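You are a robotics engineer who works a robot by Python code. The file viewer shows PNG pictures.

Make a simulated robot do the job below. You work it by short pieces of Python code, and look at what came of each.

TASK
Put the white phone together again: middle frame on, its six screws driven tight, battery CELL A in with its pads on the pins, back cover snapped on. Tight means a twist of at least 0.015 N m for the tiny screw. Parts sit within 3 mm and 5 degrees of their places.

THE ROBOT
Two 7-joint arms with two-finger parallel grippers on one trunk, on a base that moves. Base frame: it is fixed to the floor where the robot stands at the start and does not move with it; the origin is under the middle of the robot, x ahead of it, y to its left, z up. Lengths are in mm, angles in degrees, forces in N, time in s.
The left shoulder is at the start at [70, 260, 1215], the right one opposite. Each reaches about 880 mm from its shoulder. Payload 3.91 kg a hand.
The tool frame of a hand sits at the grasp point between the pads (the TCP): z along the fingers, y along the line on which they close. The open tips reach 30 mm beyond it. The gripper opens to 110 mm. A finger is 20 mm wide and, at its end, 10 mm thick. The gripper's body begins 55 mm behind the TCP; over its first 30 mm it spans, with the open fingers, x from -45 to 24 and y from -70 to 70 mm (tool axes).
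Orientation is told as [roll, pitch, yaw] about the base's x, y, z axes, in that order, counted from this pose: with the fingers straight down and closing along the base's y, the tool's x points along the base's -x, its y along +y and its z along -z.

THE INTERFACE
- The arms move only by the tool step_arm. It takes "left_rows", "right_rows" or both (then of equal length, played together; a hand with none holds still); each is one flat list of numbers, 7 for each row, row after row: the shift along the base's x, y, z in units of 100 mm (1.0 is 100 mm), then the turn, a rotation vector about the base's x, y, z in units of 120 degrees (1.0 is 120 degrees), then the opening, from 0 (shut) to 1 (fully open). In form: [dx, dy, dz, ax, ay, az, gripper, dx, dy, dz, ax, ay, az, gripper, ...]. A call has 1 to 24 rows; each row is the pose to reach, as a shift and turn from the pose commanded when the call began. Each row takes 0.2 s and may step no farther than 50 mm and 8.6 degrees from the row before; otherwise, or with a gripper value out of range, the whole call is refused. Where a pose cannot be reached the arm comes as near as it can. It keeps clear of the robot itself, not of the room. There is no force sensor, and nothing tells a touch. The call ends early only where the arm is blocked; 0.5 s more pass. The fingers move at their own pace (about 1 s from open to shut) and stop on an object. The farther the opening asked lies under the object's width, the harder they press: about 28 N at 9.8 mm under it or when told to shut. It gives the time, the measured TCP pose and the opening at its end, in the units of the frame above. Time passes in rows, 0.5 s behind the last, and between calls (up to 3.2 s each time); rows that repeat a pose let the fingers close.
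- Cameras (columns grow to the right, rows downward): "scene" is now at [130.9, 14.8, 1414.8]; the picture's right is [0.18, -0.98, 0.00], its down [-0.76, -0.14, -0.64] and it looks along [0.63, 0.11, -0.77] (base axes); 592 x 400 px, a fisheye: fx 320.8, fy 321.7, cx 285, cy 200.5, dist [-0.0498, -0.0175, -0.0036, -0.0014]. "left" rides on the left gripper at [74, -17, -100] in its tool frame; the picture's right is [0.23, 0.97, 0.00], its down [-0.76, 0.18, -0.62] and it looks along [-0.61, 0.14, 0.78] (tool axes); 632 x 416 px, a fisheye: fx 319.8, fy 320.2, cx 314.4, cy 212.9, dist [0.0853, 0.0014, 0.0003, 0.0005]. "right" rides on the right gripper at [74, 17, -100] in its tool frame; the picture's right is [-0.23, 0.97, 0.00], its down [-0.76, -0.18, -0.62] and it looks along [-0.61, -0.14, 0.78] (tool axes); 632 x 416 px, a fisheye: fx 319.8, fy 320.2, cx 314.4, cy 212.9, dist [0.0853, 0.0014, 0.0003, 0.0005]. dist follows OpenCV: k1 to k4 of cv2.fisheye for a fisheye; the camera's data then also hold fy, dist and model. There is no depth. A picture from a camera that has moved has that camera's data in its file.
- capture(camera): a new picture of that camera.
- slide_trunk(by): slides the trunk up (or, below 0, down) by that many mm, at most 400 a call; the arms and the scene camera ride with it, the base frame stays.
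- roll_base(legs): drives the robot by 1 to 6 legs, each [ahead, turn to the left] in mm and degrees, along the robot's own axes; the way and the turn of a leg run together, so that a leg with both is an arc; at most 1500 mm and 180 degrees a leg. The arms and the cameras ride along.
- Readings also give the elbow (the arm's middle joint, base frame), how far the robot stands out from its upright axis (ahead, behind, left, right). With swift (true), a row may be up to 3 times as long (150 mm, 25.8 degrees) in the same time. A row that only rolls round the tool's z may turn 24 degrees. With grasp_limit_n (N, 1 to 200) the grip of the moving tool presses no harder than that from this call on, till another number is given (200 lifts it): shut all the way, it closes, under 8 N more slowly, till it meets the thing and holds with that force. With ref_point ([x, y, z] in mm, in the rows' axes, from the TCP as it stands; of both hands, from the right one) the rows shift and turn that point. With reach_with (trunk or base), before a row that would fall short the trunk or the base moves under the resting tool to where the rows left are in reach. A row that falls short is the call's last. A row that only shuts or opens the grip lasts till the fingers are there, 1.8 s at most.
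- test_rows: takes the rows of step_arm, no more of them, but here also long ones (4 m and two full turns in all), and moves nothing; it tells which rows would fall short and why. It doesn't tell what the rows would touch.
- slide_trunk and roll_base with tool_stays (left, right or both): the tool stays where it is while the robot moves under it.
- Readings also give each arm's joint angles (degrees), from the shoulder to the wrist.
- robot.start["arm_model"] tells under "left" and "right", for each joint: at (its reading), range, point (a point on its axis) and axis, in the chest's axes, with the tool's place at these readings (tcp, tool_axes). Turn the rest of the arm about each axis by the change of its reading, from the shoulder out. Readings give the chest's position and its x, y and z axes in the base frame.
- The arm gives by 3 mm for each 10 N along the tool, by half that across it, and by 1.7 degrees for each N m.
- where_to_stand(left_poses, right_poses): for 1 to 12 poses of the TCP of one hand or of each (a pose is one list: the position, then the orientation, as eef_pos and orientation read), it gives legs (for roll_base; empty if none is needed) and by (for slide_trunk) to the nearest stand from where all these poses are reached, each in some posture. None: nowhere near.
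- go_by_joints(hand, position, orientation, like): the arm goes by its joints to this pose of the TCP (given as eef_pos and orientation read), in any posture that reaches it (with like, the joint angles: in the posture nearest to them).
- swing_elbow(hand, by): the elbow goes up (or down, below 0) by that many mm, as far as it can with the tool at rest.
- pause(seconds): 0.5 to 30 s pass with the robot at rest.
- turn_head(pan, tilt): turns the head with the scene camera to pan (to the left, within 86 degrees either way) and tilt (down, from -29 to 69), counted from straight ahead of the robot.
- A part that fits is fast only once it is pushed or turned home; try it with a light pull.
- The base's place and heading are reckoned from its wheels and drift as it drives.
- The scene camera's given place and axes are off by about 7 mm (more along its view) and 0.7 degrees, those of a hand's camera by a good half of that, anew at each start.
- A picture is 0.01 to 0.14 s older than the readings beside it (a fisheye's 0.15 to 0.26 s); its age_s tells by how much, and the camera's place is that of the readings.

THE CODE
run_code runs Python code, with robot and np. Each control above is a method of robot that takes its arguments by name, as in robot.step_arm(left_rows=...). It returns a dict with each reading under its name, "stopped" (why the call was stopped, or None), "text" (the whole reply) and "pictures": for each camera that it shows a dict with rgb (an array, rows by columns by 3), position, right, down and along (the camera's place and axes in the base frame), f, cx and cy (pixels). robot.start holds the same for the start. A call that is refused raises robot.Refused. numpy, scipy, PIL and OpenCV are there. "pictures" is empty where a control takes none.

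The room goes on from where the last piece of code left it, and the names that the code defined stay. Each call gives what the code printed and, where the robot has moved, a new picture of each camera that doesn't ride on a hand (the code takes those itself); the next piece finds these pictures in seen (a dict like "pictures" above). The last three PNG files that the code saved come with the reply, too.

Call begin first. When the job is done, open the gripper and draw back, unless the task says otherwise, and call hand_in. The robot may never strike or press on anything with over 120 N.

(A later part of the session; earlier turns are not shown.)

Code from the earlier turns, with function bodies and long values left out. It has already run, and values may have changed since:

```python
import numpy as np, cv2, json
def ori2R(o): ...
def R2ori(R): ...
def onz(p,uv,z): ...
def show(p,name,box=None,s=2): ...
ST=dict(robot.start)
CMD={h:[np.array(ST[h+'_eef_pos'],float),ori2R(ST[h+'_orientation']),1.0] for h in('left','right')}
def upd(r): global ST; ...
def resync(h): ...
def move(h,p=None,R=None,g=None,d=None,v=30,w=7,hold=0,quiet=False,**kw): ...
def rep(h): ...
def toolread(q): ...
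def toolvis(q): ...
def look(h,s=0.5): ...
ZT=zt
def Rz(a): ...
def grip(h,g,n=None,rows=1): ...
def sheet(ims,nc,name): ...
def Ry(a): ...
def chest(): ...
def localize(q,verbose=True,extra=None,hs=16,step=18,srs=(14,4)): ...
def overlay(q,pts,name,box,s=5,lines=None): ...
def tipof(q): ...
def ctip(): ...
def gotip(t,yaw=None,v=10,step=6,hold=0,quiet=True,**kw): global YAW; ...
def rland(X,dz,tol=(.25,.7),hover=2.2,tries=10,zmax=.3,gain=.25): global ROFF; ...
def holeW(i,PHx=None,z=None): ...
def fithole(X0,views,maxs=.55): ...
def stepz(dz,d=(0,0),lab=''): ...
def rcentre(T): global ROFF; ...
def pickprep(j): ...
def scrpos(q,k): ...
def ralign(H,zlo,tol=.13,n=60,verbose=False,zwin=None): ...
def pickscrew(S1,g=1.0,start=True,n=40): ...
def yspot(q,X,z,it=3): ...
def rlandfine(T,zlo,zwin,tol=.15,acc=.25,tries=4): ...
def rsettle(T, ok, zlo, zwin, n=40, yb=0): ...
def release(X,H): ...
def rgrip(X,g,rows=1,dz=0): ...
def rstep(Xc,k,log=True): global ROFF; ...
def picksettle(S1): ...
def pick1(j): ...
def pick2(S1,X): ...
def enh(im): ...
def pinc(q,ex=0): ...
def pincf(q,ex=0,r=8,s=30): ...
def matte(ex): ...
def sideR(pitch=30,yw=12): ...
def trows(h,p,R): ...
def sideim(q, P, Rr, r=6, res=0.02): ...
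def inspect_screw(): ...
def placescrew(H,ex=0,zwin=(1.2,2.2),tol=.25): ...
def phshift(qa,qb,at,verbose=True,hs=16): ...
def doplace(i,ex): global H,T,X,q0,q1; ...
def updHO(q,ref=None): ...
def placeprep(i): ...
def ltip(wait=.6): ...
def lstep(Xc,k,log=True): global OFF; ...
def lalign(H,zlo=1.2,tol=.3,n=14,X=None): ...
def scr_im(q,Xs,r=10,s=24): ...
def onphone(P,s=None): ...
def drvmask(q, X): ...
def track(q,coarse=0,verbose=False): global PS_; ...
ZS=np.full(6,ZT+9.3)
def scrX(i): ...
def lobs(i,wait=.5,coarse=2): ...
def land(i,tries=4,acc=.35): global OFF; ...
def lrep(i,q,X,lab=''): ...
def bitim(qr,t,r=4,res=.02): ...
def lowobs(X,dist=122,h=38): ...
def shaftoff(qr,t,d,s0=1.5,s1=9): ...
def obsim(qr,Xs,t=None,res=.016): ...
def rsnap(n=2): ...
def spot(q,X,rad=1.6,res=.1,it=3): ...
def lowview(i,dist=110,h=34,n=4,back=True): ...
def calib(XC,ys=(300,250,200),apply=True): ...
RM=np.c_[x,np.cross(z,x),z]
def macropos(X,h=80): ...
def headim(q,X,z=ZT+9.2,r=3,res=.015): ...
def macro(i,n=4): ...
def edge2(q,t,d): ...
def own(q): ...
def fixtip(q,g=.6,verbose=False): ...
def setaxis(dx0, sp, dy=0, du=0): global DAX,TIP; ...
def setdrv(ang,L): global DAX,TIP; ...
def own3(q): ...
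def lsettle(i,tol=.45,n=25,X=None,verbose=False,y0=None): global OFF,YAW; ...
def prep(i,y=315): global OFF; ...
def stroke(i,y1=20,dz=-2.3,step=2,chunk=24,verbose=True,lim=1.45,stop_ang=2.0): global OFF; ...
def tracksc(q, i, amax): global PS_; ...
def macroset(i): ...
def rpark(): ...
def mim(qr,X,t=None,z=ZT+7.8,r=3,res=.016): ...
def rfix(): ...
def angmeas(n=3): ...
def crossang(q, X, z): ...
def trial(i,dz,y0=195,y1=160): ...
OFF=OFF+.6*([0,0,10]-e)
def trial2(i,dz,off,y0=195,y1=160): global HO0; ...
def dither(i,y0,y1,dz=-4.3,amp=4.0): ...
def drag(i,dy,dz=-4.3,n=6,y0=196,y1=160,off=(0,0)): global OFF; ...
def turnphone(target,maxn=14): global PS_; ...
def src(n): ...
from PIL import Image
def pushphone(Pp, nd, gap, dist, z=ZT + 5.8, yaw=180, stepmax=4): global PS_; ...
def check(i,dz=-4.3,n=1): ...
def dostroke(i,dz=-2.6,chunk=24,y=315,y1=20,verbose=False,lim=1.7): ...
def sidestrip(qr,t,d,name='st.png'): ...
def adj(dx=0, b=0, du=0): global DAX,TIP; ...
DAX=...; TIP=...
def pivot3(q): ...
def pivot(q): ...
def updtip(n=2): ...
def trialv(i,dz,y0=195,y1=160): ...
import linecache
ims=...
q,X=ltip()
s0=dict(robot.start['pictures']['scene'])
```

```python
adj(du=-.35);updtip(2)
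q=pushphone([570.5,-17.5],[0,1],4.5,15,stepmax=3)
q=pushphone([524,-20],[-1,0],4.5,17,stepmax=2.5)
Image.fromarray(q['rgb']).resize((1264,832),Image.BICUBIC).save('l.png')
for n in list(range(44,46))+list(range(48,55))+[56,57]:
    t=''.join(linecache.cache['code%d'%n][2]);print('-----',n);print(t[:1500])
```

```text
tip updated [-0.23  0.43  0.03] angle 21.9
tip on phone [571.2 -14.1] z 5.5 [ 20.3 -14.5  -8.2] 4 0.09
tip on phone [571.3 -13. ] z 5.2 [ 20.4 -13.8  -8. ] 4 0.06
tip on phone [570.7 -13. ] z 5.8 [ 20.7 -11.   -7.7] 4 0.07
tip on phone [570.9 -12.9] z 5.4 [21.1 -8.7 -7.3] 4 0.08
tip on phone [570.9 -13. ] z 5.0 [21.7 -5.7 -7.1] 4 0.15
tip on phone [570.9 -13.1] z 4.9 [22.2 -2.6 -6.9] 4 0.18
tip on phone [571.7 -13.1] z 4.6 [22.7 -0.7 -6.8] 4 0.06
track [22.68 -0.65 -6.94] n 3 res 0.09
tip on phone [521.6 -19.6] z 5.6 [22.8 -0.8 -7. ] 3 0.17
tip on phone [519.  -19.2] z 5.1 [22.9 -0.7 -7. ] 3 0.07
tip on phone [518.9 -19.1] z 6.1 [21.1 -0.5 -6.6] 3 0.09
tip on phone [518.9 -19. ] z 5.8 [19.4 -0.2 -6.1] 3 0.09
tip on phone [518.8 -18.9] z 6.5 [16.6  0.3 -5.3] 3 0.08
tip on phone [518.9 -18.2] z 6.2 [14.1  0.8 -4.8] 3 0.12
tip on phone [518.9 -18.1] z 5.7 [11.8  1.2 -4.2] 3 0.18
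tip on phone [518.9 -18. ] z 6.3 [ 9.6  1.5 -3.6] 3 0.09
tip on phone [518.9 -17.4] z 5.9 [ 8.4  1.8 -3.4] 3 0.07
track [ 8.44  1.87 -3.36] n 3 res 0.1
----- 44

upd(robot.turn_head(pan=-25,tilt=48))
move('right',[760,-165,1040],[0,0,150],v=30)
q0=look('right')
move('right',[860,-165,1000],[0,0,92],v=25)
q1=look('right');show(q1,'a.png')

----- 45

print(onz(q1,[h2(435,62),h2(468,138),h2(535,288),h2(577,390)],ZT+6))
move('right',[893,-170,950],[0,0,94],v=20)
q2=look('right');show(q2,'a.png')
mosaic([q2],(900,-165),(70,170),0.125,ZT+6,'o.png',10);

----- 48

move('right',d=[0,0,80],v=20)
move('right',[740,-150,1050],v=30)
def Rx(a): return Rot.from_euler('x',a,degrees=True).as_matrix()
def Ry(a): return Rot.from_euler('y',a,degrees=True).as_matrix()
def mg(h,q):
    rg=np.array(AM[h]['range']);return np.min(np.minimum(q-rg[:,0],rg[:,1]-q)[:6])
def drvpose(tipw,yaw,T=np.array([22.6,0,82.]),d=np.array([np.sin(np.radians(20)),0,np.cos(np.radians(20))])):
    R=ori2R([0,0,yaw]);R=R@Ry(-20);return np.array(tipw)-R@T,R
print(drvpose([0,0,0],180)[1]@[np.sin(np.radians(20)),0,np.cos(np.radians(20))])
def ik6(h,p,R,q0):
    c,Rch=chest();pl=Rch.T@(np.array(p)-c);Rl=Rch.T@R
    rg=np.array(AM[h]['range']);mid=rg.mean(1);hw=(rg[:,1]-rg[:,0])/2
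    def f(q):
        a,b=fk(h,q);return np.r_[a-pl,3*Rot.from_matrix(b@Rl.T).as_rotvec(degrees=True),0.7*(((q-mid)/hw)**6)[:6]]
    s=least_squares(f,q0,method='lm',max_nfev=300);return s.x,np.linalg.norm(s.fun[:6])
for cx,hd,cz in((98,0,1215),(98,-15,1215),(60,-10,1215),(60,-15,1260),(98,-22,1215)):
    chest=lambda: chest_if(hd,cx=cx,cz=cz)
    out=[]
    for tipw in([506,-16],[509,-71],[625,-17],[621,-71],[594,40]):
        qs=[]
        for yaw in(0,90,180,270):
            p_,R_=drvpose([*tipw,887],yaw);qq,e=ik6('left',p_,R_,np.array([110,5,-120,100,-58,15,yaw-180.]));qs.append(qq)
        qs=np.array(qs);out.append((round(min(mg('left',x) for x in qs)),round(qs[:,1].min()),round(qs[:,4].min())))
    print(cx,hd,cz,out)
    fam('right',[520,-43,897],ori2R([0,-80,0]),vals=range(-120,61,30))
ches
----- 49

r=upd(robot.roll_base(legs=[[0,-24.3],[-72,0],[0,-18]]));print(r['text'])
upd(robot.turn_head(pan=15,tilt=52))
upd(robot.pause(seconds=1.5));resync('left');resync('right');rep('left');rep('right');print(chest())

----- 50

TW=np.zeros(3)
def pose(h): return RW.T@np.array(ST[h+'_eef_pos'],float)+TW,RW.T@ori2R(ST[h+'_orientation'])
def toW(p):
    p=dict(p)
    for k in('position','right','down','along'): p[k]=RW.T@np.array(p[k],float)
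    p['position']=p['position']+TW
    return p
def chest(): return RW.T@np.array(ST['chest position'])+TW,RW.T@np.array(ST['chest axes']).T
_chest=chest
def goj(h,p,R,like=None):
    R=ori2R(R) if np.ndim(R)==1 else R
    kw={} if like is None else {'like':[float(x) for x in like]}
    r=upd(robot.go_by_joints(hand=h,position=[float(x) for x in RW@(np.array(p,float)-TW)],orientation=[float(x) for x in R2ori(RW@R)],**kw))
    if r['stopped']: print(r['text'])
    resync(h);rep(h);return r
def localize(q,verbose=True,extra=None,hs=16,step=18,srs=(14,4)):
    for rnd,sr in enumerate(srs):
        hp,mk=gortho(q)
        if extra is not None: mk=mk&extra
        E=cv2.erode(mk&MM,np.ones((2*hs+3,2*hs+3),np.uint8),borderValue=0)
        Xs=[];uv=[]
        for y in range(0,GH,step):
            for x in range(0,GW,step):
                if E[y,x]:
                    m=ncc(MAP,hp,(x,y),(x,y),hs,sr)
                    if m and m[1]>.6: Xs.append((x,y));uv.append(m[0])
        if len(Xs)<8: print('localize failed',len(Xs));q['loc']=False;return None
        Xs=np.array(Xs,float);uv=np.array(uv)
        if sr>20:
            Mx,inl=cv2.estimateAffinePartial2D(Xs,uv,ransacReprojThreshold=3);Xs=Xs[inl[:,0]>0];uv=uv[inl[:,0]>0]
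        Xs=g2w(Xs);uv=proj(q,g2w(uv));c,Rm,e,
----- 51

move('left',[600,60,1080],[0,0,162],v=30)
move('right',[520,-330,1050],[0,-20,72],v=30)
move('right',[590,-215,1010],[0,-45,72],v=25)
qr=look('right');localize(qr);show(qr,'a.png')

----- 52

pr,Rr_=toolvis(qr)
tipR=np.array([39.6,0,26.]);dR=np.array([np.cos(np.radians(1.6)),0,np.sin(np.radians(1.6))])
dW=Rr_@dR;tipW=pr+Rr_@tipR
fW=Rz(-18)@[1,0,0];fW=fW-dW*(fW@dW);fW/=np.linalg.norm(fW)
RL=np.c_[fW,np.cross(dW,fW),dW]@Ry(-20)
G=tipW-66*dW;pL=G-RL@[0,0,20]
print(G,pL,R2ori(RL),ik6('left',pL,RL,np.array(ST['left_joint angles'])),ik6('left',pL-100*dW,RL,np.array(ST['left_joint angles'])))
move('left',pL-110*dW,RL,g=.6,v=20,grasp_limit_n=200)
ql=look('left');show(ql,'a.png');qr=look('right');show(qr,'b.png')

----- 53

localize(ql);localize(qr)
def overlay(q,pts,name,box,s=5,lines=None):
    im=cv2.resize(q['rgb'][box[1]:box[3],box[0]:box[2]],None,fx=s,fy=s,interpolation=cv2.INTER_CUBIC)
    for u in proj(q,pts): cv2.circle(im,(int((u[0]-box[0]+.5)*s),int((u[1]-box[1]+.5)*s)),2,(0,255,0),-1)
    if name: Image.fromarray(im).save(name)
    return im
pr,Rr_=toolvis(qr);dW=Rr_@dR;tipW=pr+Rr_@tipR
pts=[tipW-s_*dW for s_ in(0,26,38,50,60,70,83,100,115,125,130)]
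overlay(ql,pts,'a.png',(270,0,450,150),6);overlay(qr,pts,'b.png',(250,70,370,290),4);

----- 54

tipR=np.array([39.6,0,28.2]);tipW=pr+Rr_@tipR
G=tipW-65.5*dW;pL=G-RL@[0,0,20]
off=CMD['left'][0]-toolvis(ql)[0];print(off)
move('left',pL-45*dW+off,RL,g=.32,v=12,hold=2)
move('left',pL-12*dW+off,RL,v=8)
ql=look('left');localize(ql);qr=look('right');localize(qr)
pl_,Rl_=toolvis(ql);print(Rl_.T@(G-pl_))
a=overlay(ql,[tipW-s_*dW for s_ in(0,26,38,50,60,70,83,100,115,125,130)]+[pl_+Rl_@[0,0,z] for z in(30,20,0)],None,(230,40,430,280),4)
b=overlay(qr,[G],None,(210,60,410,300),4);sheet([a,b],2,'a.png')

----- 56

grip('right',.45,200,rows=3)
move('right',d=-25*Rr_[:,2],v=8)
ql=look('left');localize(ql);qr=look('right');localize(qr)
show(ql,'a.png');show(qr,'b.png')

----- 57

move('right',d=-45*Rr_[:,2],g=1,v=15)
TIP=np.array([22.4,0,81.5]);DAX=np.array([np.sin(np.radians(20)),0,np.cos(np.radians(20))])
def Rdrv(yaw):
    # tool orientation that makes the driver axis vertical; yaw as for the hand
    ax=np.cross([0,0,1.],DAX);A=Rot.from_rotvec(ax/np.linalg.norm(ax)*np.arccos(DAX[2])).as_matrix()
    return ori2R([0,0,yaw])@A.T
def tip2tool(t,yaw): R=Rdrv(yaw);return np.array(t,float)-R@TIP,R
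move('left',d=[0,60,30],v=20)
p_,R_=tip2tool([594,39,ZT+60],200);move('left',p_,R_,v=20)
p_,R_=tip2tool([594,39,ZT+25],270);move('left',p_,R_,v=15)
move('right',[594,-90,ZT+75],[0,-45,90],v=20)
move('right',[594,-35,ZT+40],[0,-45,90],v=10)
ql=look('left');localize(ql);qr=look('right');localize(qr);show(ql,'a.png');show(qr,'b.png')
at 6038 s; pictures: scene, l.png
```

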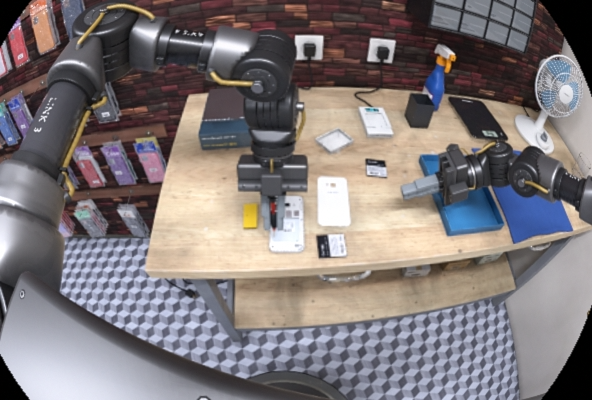

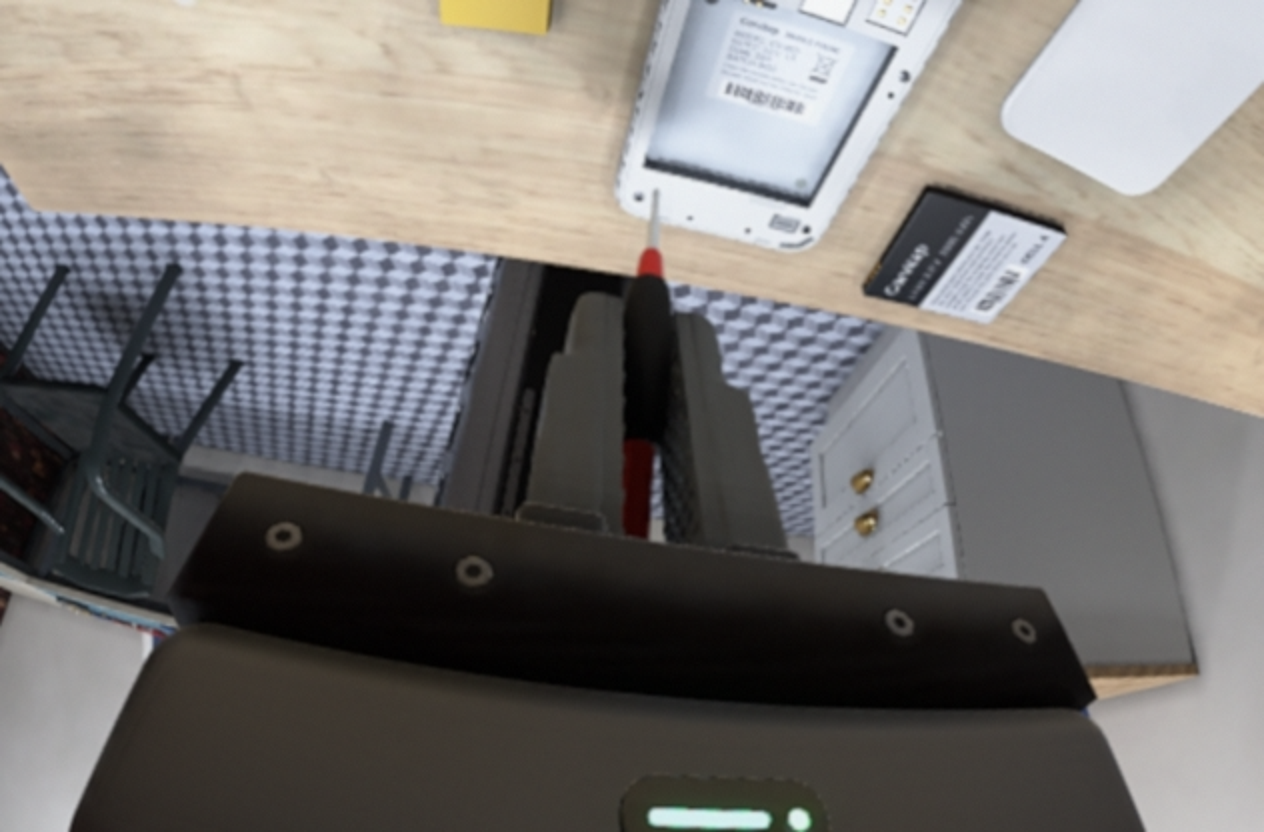

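```python
updtip(2);ang=np.degrees(np.arcsin(DAX[0]));print(TIP,ang,chest()[0])
RR=ori2R([0,-45,72]);pR=np.array([590,-215,1010.])
tipR=np.array([34,0,26.]);dW=RR[:,0].copy();tipW=pR+RR@tipR
fW=Rz(-18)@[1,0,0];fW=fW-dW*(fW@dW);fW/=np.linalg.norm(fW)
RL=np.c_[fW,np.cross(dW,fW),dW]@Ry(-ang);pL=tipW-RL@TIP
print(pL,R2ori(RL),tipW,dW,RR[:,2])
gotip(ctip()+[0,0,60],162,v=20,step=5)
move('right',[540,-330,1050],RM,v=40,quiet=True)
move('right',pR-90*RR[:,2],RR,g=.32,v=25,w=7,grasp_limit_n=200)
move('left',pL-40*dW,RL,v=25,w=6)
move('left',pL,RL,v=15)
ql=look('left');localize(ql);qr=look('right');localize(qr);show(ql,'a.png');show(qr,'b.png')
```

```text
tip updated [-0.3   0.15  0.01] angle 21.6
[25.247  0.37  70.692] 21.584753587952584 [  82.343   -0.392 1225.175]
[ 607.131 -170.46  1020.361] [ 47.081 -15.078 146.371] [ 588.252 -220.38   967.574] [-0.219 -0.672 -0.707] [ 0.219  0.672 -0.707]
right t 6044.0 pos [ 572.9 -274.8 1073.1] ori [  0.1 -44.8  72.2] w 35.1 err [ 2.53  0.74 -0.56] [-0.17  0.13  0.26] J [105.4, 38.3, -107.9, 101.2, -35.4, 27.0, 76.7]
left t 6046.1 pos [ 617.5 -142.  1049.5] ori [ 45.5 -12.5 143.9] w 11.3 err [1.66 1.53 0.83] [-0.21 -2.99 -2.86] J [99.0, 18.3, -104.3, 76.0, -49.3, 50.1, -28.0]
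left t 6047.2 pos [ 608.6 -170.7 1021. ] ori [ 45.6 -12.6 144. ] w 11.3 err [ 1.46 -0.22  0.61] [-0.23 -2.86 -2.74] J [95.7, 14.4, -104.4, 73.1, -47.6, 47.8, -27.7]
loc left n 132 inl 128 med 0.13 tcp [ 609.36 -169.69 1020.98] ori [ 45.73 -12.6  144.05] vs read [0.93 0.75 0.27]
loc right n 63 inl 62 med 0.11 tcp [ 572.17 -275.66 1073.24] ori [ -0.09 -44.93  72.58] vs read [ 0.36 -0.18  0.23]
at 6048 s; pictures: scene, a.png, b.png
```

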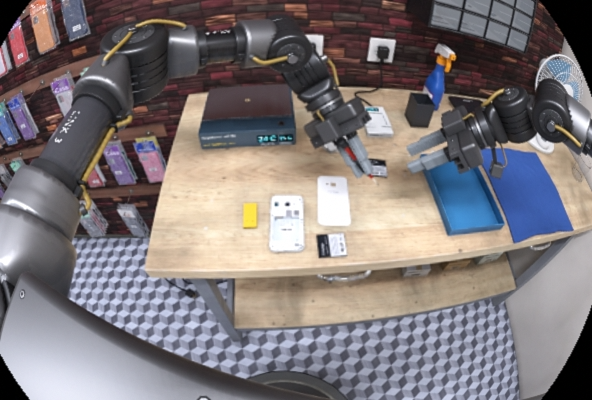

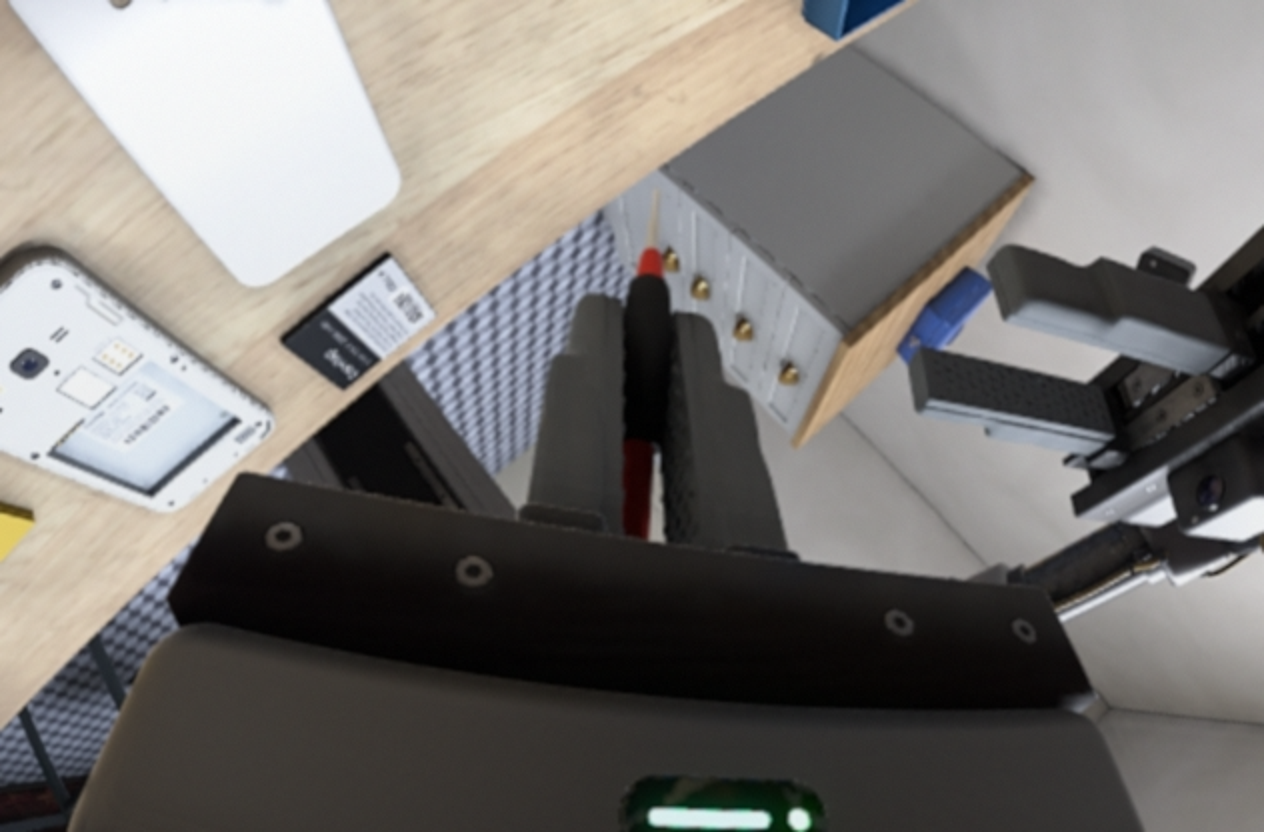

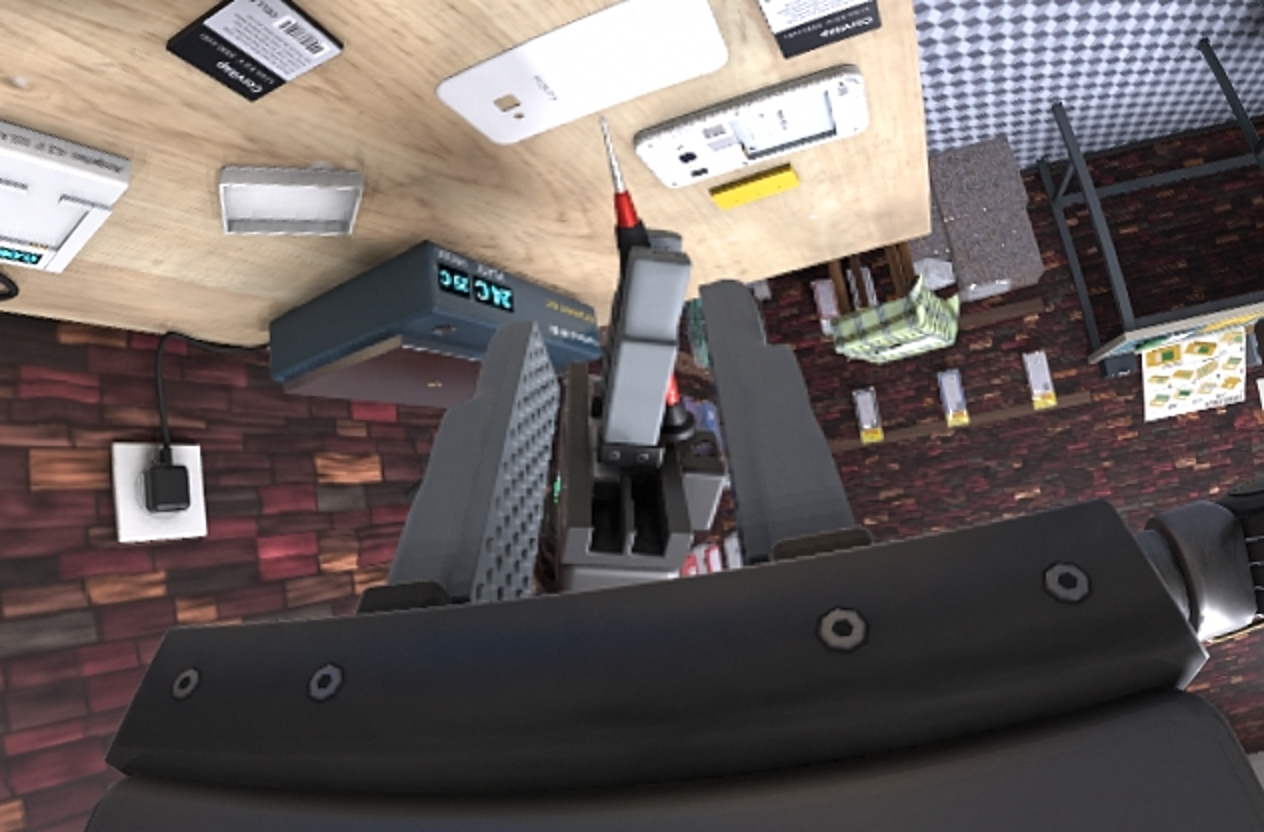

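```python
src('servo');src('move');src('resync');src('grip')
def nudge(h,q,p,R,**kw):
    pv,Rv=toolvis(q);return move(h,CMD[h][0]+(p-pv),R@Rv.T@CMD[h][1],**kw)
nudge('left',ql,pL,RL,v=5)
nudge('right',qr,pR-30*RR[:,2],RR,v=12)
ql=look('left');localize(ql);qr=look('right');localize(qr)
t,d=tipof(ql);pr,Rr_=toolvis(qr);print('tip in right',Rr_.T@(t-pr),Rr_.T@d)
pl_,Rl_=toolvis(ql)
a=overlay(qr,[t-s_*d for s_ in(0,10,20,26,38,44,50)]+[pl_+Rl_@[x,y,30] for x in(-10,10) for y in (-6,6)],None,(230,30,410,260),4)
b=overlay(ql,[pr+Rr_@[x,y,30] for x in(-10,10) for y in (-17.6,17.6)],None,(280,50,460,280),4);sheet([a,b],2,'a.png')
```

```text
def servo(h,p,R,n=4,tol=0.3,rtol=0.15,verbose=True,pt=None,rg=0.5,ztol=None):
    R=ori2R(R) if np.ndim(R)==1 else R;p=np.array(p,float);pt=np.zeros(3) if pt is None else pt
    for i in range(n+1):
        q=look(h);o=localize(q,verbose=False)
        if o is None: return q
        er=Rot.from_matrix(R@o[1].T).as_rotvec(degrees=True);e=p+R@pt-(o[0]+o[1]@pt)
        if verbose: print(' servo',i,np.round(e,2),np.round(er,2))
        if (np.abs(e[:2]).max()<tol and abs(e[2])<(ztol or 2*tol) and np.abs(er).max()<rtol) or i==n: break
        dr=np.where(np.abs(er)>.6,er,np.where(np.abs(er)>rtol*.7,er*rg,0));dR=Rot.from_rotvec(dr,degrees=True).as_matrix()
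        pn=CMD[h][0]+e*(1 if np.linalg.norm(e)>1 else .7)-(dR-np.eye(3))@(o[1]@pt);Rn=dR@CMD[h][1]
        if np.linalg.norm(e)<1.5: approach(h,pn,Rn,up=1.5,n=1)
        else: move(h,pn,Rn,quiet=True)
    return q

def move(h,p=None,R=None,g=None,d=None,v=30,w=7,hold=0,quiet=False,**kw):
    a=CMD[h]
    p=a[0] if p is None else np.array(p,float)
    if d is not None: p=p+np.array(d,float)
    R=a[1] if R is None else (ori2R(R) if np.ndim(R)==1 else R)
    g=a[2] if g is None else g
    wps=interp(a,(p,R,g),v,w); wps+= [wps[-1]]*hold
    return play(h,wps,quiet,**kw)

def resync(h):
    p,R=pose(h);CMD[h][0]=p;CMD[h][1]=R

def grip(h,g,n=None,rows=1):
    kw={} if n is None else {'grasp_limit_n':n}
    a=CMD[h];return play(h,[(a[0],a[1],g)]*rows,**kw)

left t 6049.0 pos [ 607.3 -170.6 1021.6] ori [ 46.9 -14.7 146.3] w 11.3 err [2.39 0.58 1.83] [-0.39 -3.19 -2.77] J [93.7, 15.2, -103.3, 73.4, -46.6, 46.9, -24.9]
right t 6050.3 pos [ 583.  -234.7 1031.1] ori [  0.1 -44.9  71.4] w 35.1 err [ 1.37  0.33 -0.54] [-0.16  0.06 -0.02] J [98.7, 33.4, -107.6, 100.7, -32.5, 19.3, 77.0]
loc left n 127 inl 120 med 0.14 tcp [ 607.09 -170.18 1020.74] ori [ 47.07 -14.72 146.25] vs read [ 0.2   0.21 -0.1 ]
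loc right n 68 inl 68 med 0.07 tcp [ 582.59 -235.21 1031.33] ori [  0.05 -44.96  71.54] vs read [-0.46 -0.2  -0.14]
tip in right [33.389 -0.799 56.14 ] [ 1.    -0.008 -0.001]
at 6051 s; pictures: scene, a.png
```

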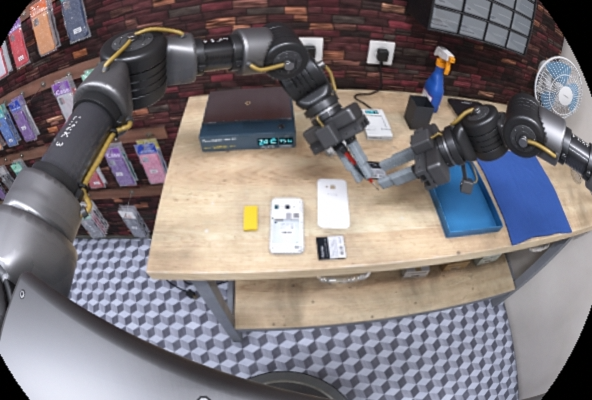

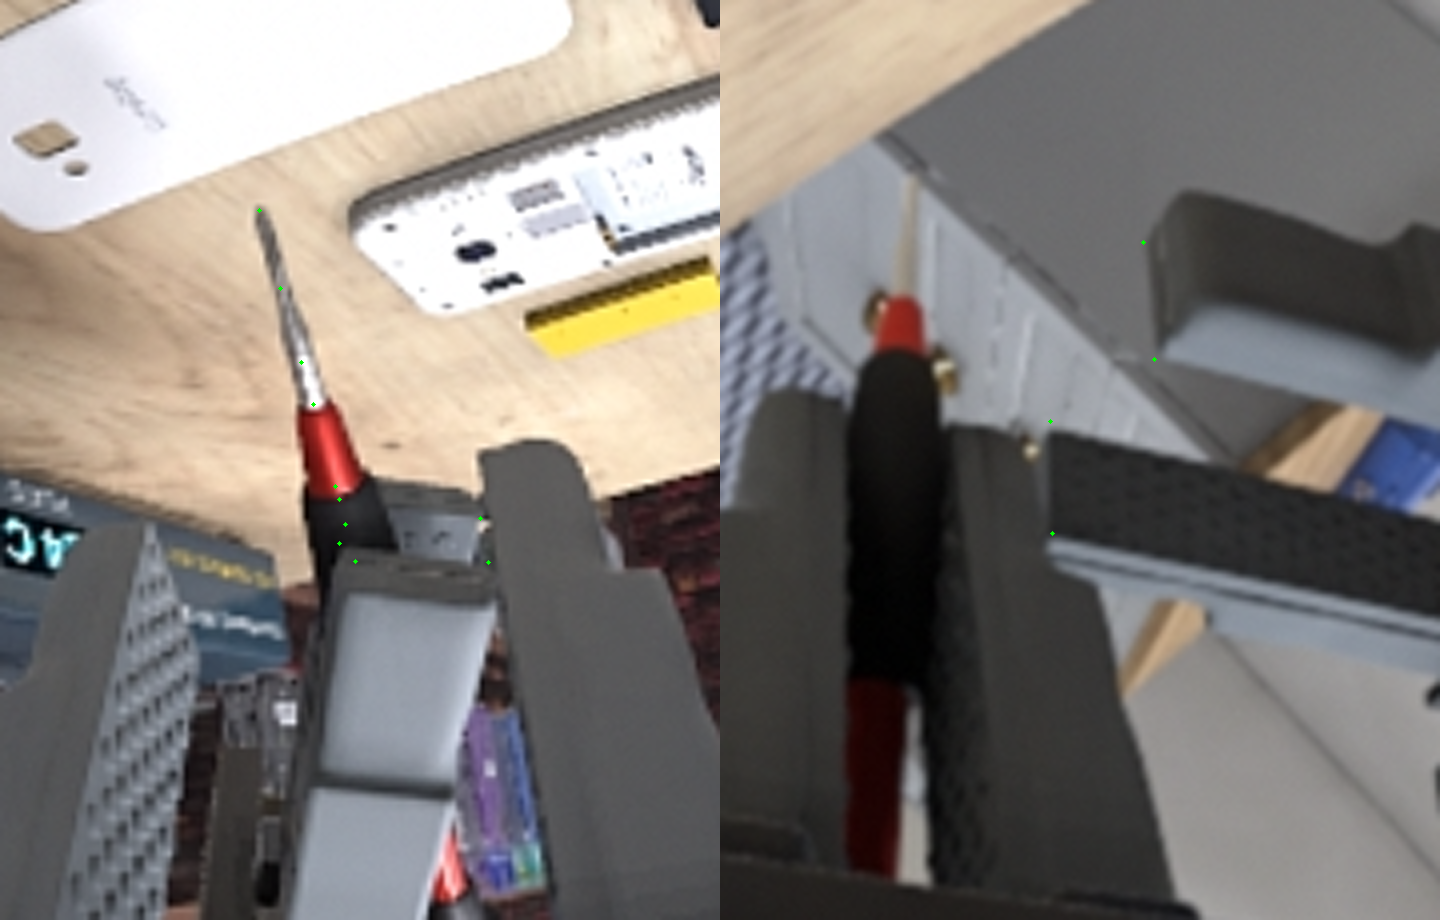

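```python
tr=Rr_.T@(t-pr);move('right',d=Rr_@(tr-[33.8,0,26.5]),v=6)
ql=look('left');localize(ql);qr=look('right');localize(qr)
t,d=tipof(ql);pr,Rr_=toolvis(qr);print('tip in right',Rr_.T@(t-pr),Rr_.T@d)
pl_,Rl_=toolvis(ql)
a=overlay(qr,[t-s_*d for s_ in(0,10,20,26,38,44,50)]+[pl_+Rl_@[x,y,30] for x in(-10,10) for y in (-6,6)],None,(230,50,410,280),4)
b=overlay(ql,[pr+Rr_@[x,y,30] for x in(-10,10) for y in (-17.6,17.6)],None,(260,50,440,280),4);sheet([a,b],2,'a.png')
```

```text
right t 6052.8 pos [ 590.2 -215.2 1012.1] ori [ -0.  -44.9  71.4] w 35.1 err [ 1.17 -0.02  1.14] [-0.18 -0.   -0.09] J [96.1, 30.5, -107.5, 99.1, -31.5, 16.9, 76.8]
loc left n 127 inl 120 med 0.13 tcp [ 607.17 -170.05 1020.6 ] ori [ 47.08 -14.73 146.26] vs read [ 0.41  0.4  -0.33]
loc right n 60 inl 60 med 0.07 tcp [ 590.03 -215.75 1011.64] ori [  0.1  -44.94  71.51] vs read [-0.61 -0.39  0.36]
tip in right [34.186  0.045 27.71 ] [ 1.    -0.009 -0.   ]
at 6054 s; pictures: scene, a.png
```

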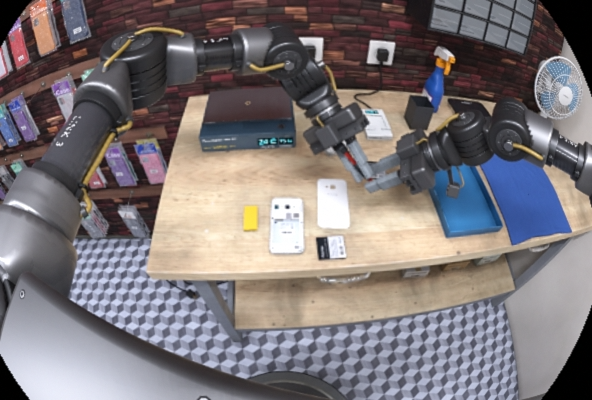

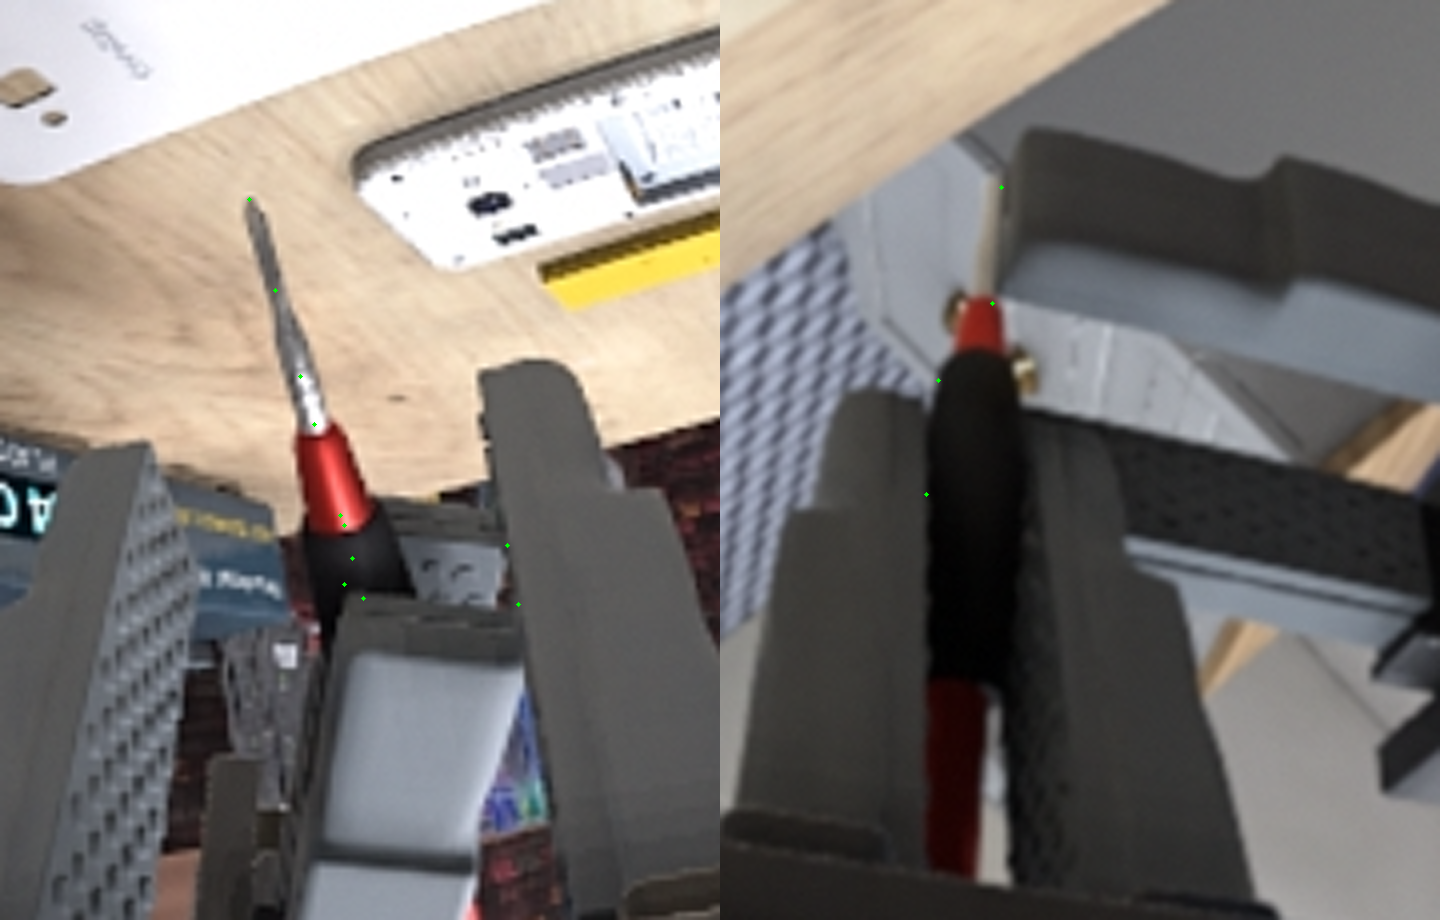

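```python
move('right',d=Rr_@[-.7,0,2.2],v=4)
grip('right',0,26,rows=3)
ql=look('left');localize(ql);qr=look('right');localize(qr)
t,d=tipof(ql);pr,Rr_=toolvis(qr);print('tip in right',Rr_.T@(t-pr),Rr_.T@d,ST['right_width'],ST['left_width'])
pl_,Rl_=toolvis(ql)
a=overlay(qr,[t-s_*d for s_ in(0,10,20,26,38,44,50)],None,(230,50,410,280),4)
b=overlay(ql,[pr+Rr_@[x,y,30] for x in(-10,10) for y in (-6,6)],None,(260,50,440,280),4);sheet([a,b],2,'a.png')
```

```text
right t 6054.4 pos [ 590.3 -214.4 1010.8] ori [ -0.  -44.9  71.4] w 35.1 err [ 0.54 -1.21  0.9 ] [-0.18 -0.   -0.09] J [95.9, 30.3, -107.5, 99.0, -31.5, 16.7, 76.8]
right t 6055.7 pos [ 590.4 -214.4 1010.6] ori [  0.1 -44.9  71.4] w 9.2 err [ 0.67 -1.16  0.7 ] [-0.16  0.06 -0.02] J [95.9, 30.2, -107.5, 99.0, -31.5, 16.8, 76.7]
loc left n 124 inl 119 med 0.13 tcp [ 607.41 -170.07 1020.69] ori [ 47.08 -14.69 146.33] vs read [ 0.47  0.45 -0.24]
loc right n 62 inl 61 med 0.10 tcp [ 590.54 -213.81 1010.02] ori [  0.08 -44.98  71.62] vs read [ 0.12  0.11 -0.31]
tip in right [34.374 -0.382 25.078] [ 1.    -0.009 -0.002] 9.2 11.3
at 6057 s; pictures: scene, a.png
```

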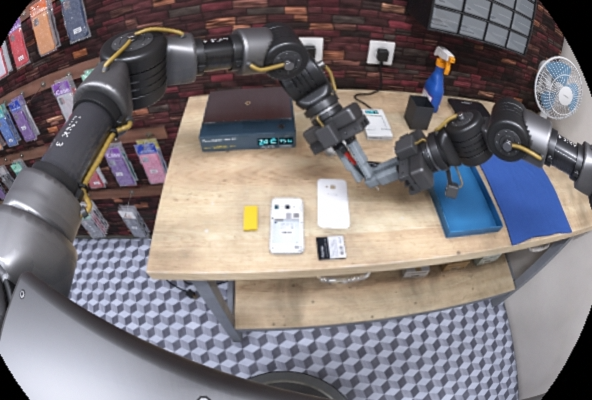

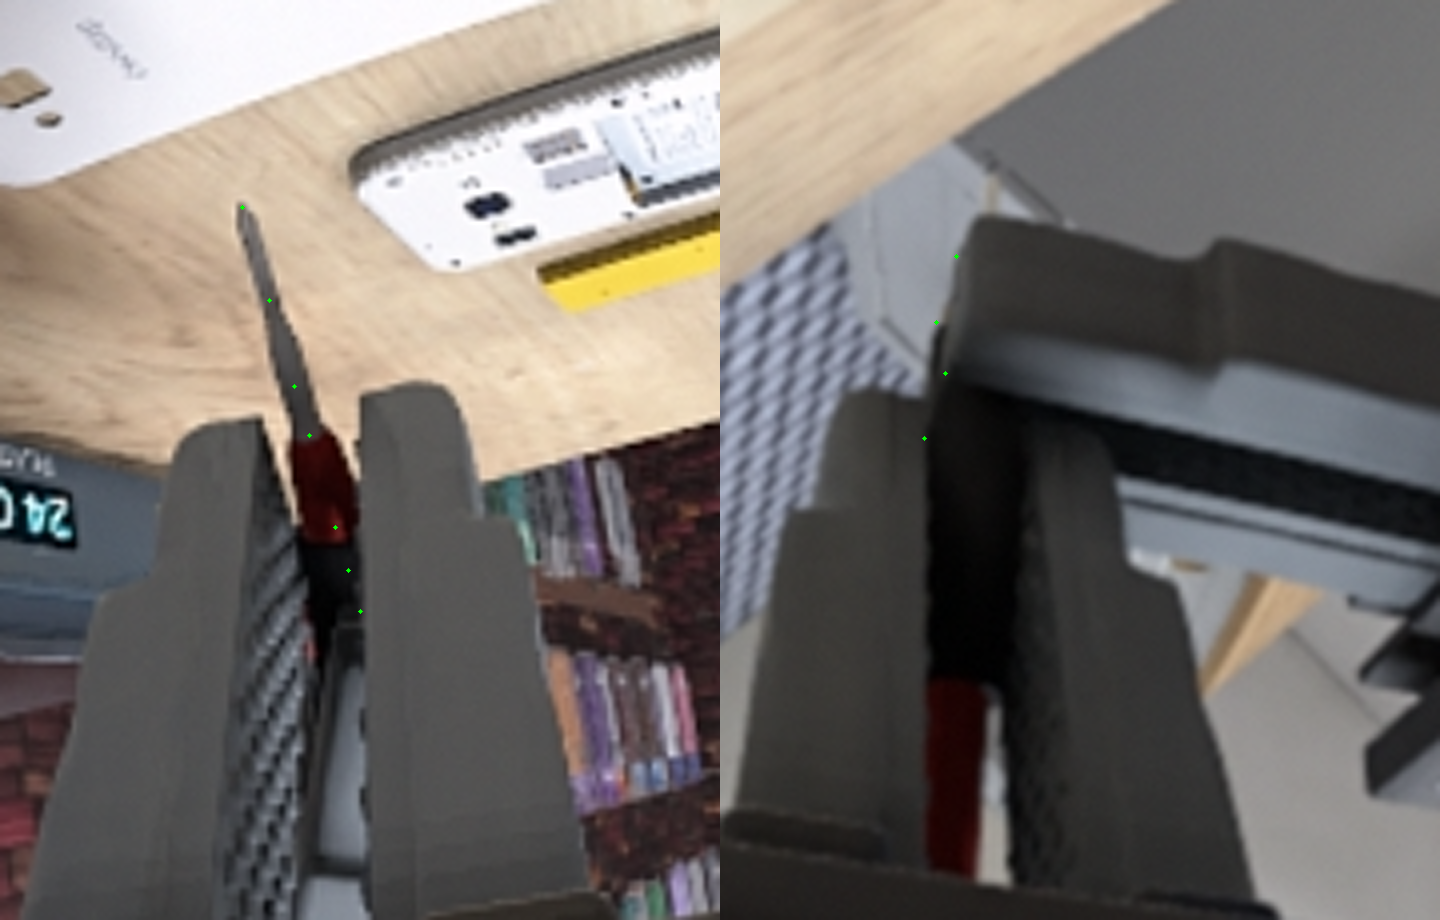

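```python
grip('left',20/110,200,rows=3);qr1=look('right')
grip('left',34/110,rows=3);ql=look('left');qr2=look('right');localize(qr2)
pr,Rr_=toolvis(qr2)
pts=[pr+Rr_@[34.4-s_,-.4,25.1] for s_ in(0,10,20,26,38,44,50)]
a=overlay(qr2,pts,None,(230,50,410,280),4)
localize(ql);b=overlay(ql,pts+[pr+Rr_@[34.4-s_,-.4,25.1] for s_ in(60,70,80,90)],None,(240,50,420,280),4);sheet([a,b],2,'a.png');print(ST['right_width'])
```

```text
left t 6057.7 pos [ 607.5 -170.3 1020.9] ori [ 46.9 -14.7 146.3] w 19.8 err [2.56 0.95 1.13] [-0.39 -3.19 -2.77] J [93.7, 15.3, -103.3, 73.5, -46.5, 46.8, -24.9]
left t 6059.4 pos [ 607.6 -170.1 1020.1] ori [ 46.9 -14.7 146.3] w 34.1 err [2.73 1.09 0.33] [-0.39 -3.19 -2.77] J [93.7, 15.2, -103.3, 73.4, -46.5, 46.9, -25.0]
loc right n 57 inl 57 med 0.06 tcp [ 590.68 -213.69 1009.96] ori [  0.02 -44.93  71.55] vs read [ 0.08  0.32 -0.31]
loc left n 126 inl 118 med 0.14 tcp [ 607.74 -170.44 1020.25] ori [ 47.05 -14.72 146.3 ] vs read [0.38 0.21 0.04]
9.2
at 6060 s; pictures: scene, a.png
```

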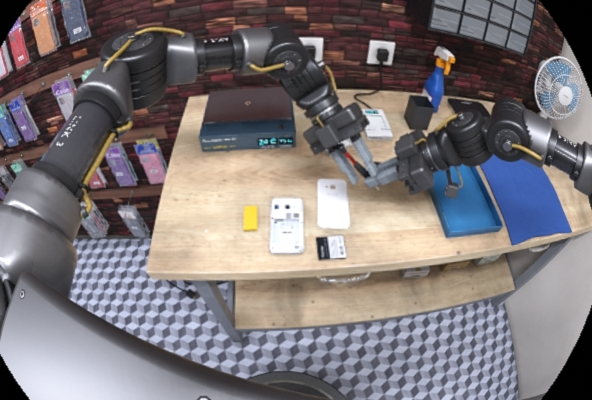

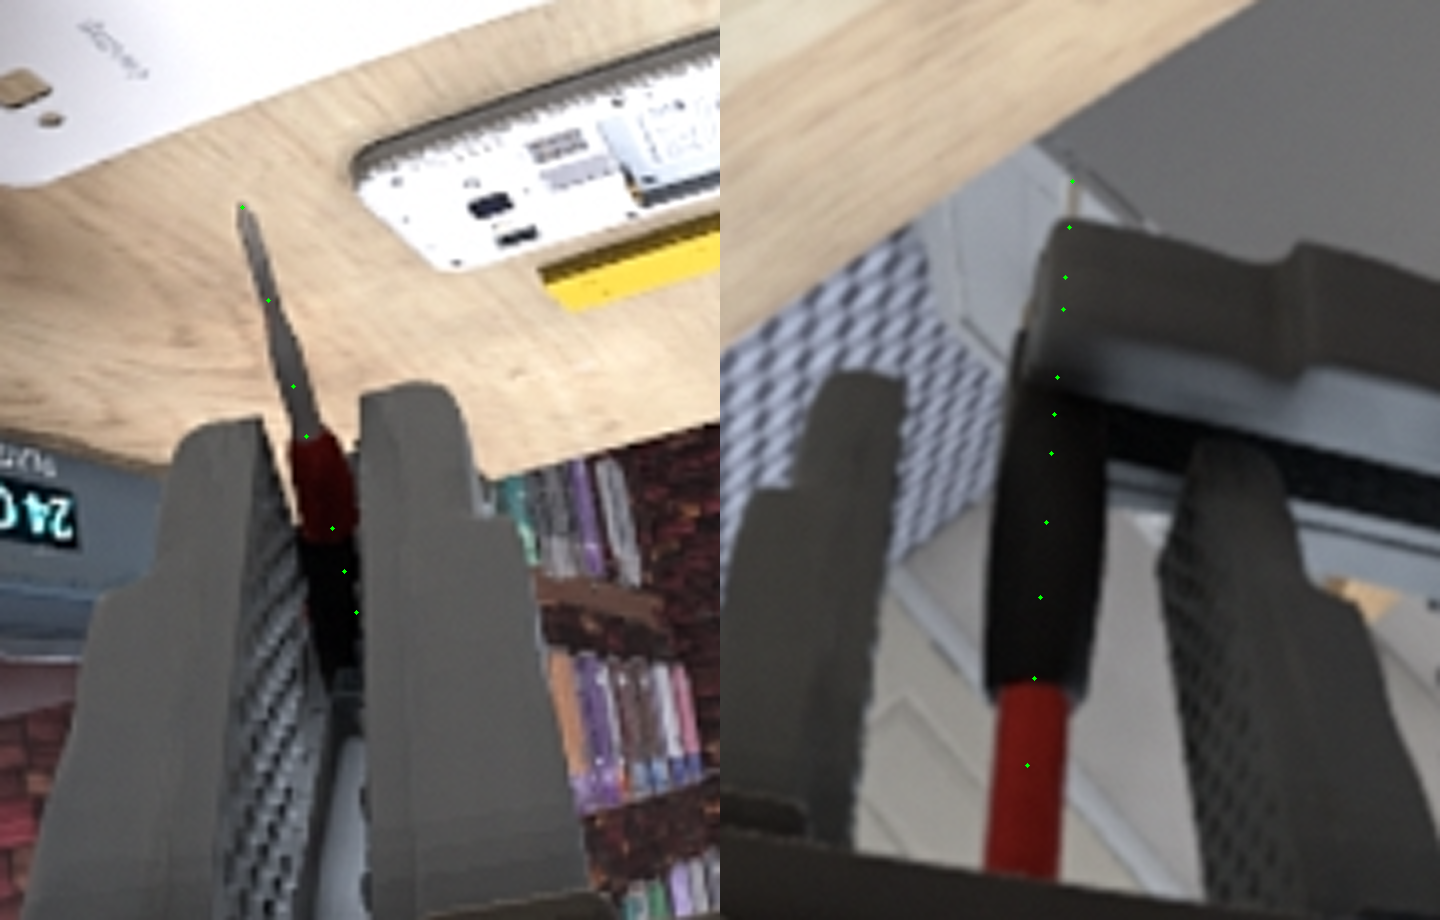

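```python
move('left',d=-30*dW,v=10,quiet=True);move('left',d=-90*dW,v=20)
qr2=look('right');localize(qr2);pr,Rr_=toolvis(qr2)
a=overlay(qr2,[pr+Rr_@[34.4-s_,-.4,25.1] for s_ in(0,10,20,26,38,44,50,70,90,110,130)],'a.png',(230,50,410,320),4)
move('left',[560,160,1130],[0,0,162],v=30)
print({k:robot.start[k] for k in robot.start if 'eef' in k or 'orientation' in k or 'elbow' in k or 'chest pos' in k})
print(ST['left_elbow'],ST['right_elbow'],[ (k,ST[k]) for k in ST if 'out' in k or 'base' in k]);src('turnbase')
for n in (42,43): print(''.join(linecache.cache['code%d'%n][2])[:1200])
```

```text
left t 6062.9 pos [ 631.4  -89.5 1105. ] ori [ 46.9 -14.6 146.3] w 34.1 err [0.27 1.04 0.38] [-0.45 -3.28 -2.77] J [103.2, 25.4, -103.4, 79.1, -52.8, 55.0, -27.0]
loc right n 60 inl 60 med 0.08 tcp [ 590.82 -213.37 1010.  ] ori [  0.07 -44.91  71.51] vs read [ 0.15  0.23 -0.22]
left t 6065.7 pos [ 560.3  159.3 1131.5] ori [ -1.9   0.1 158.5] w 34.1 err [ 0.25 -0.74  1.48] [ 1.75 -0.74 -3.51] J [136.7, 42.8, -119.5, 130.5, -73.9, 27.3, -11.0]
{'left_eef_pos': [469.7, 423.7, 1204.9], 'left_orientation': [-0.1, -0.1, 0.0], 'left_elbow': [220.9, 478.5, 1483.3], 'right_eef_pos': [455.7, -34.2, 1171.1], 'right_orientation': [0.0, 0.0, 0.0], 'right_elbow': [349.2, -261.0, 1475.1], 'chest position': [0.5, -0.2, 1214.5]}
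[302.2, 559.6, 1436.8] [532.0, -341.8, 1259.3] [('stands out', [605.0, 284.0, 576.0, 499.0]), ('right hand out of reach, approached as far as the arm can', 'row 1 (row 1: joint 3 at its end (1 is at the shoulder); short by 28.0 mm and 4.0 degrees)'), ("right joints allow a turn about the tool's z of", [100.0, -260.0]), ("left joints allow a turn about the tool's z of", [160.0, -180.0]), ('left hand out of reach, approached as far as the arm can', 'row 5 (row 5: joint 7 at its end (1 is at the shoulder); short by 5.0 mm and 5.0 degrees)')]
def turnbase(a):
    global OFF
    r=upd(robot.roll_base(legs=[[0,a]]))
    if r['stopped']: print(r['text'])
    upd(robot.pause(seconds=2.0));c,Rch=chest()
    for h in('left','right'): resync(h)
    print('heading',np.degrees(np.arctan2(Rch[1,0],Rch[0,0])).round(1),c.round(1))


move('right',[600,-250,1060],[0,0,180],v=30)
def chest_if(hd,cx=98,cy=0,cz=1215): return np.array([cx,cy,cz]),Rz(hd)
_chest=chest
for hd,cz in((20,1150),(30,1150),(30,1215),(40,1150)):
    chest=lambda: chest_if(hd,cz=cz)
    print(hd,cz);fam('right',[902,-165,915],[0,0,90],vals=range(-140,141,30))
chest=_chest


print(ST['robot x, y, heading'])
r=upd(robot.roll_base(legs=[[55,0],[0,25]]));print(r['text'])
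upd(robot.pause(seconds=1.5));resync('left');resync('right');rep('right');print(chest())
at 6066 s; pictures: scene, a.png
```

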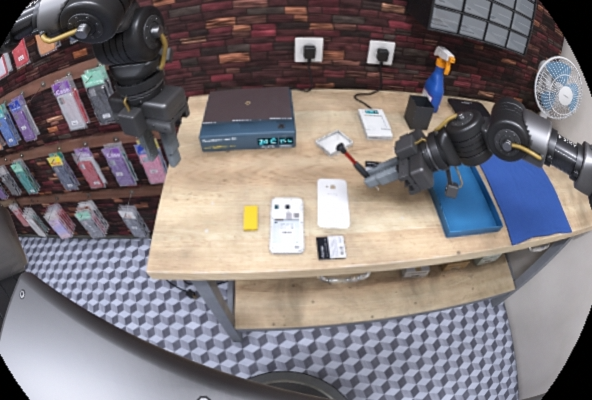

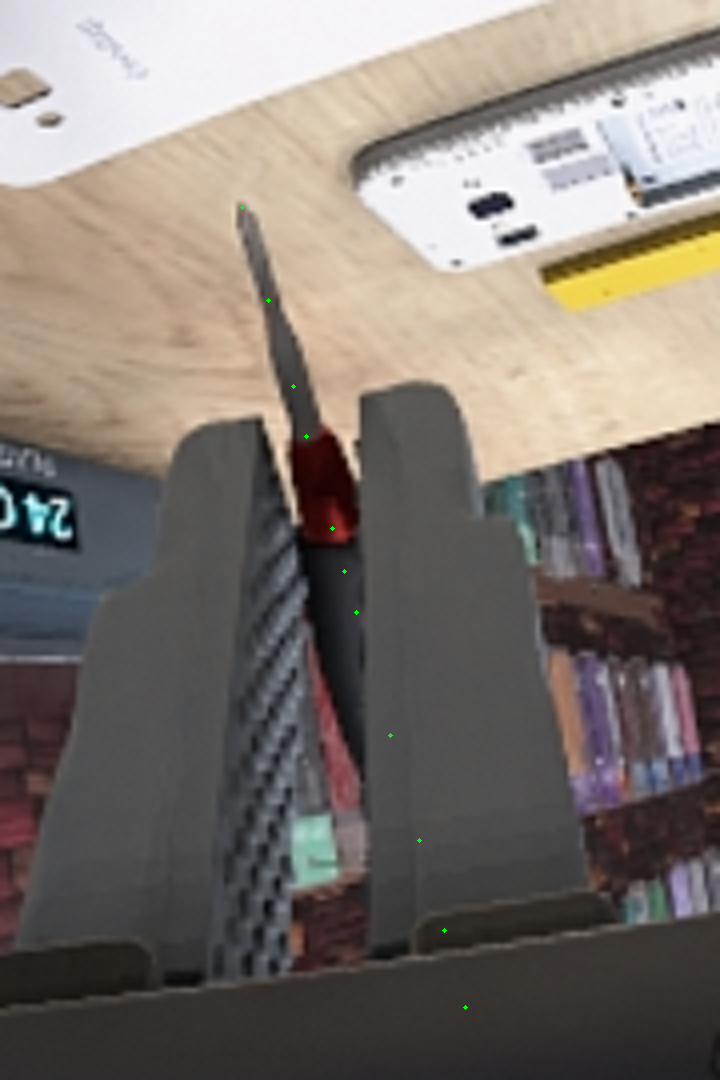

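```python
c,Rch=chest();resync('left')
move('left',c*[1,1,0]+Rch@[480,380,1190],[0,0,162],v=30)
move('right',[590,-300,1070],[0,0,72],v=20,w=5)
qr2=look('right');localize(qr2)
r=upd(robot.roll_base(legs=[[0,18],[72,0],[0,24.3]]));print(r['stopped'])
upd(robot.turn_head(pan=-25,tilt=48))
upd(robot.pause(seconds=1.5));resync('left');resync('right');rep('left');rep('right');print(chest())
q=look('right');pr,Rr_=toolread(q)
overlay(q,[pr+Rr_@[34.4-s_,-.4,25.1] for s_ in(0,10,20,26,38,44,50,70,90,110,130)],'a.png',(230,50,410,320),3);print(ST['right_width'])
```

```text
left t 6067.2 pos [ 658.6  216.3 1191.6] ori [ -0.3  -0.1 162.2] w 34.1 err [2.01 0.61 1.6 ] [0.32 0.   0.19] J [145.0, 40.8, -135.9, 103.8, -77.0, 36.3, -39.4]
right t 6069.7 pos [ 591.7 -298.9 1071.2] ori [ 0.   0.4 72.3] w 9.2 err [1.71 1.06 1.18] [-0.38  0.12  0.29] J [119.3, 9.4, -124.0, 86.3, -63.5, 30.4, 75.1]
loc right n 200 inl 193 med 0.13 tcp [ 590.87 -299.7  1071.17] ori [-0.26  0.2  72.22] vs read [-0.11 -0.77  0.19]
None
left t 6077.1 pos [ 433.8  547.5 1190.4] ori [  -0.2    0.  -155.4] w 34.1 err [0. 0. 0.] [0. 0. 0.] J [145.1, 40.8, -135.7, 103.7, -77.2, 36.4, -39.5]
right t 6077.1 pos [ 732.3  122.5 1071.1] ori [  0.    0.3 114.7] w 9.2 err [0. 0. 0.] [0. 0. 0.] J [119.2, 9.5, -123.9, 86.2, -63.5, 30.3, 75.0]
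(array([ 153.61 ,   -0.64 , 1233.775]), array([[ 0.909, -0.416,  0.   ],
       [ 0.416,  0.909,  0.   ],
       [-0.   , -0.   ,  1.   ]]))
9.2
at 6078 s; pictures: scene, a.png
```

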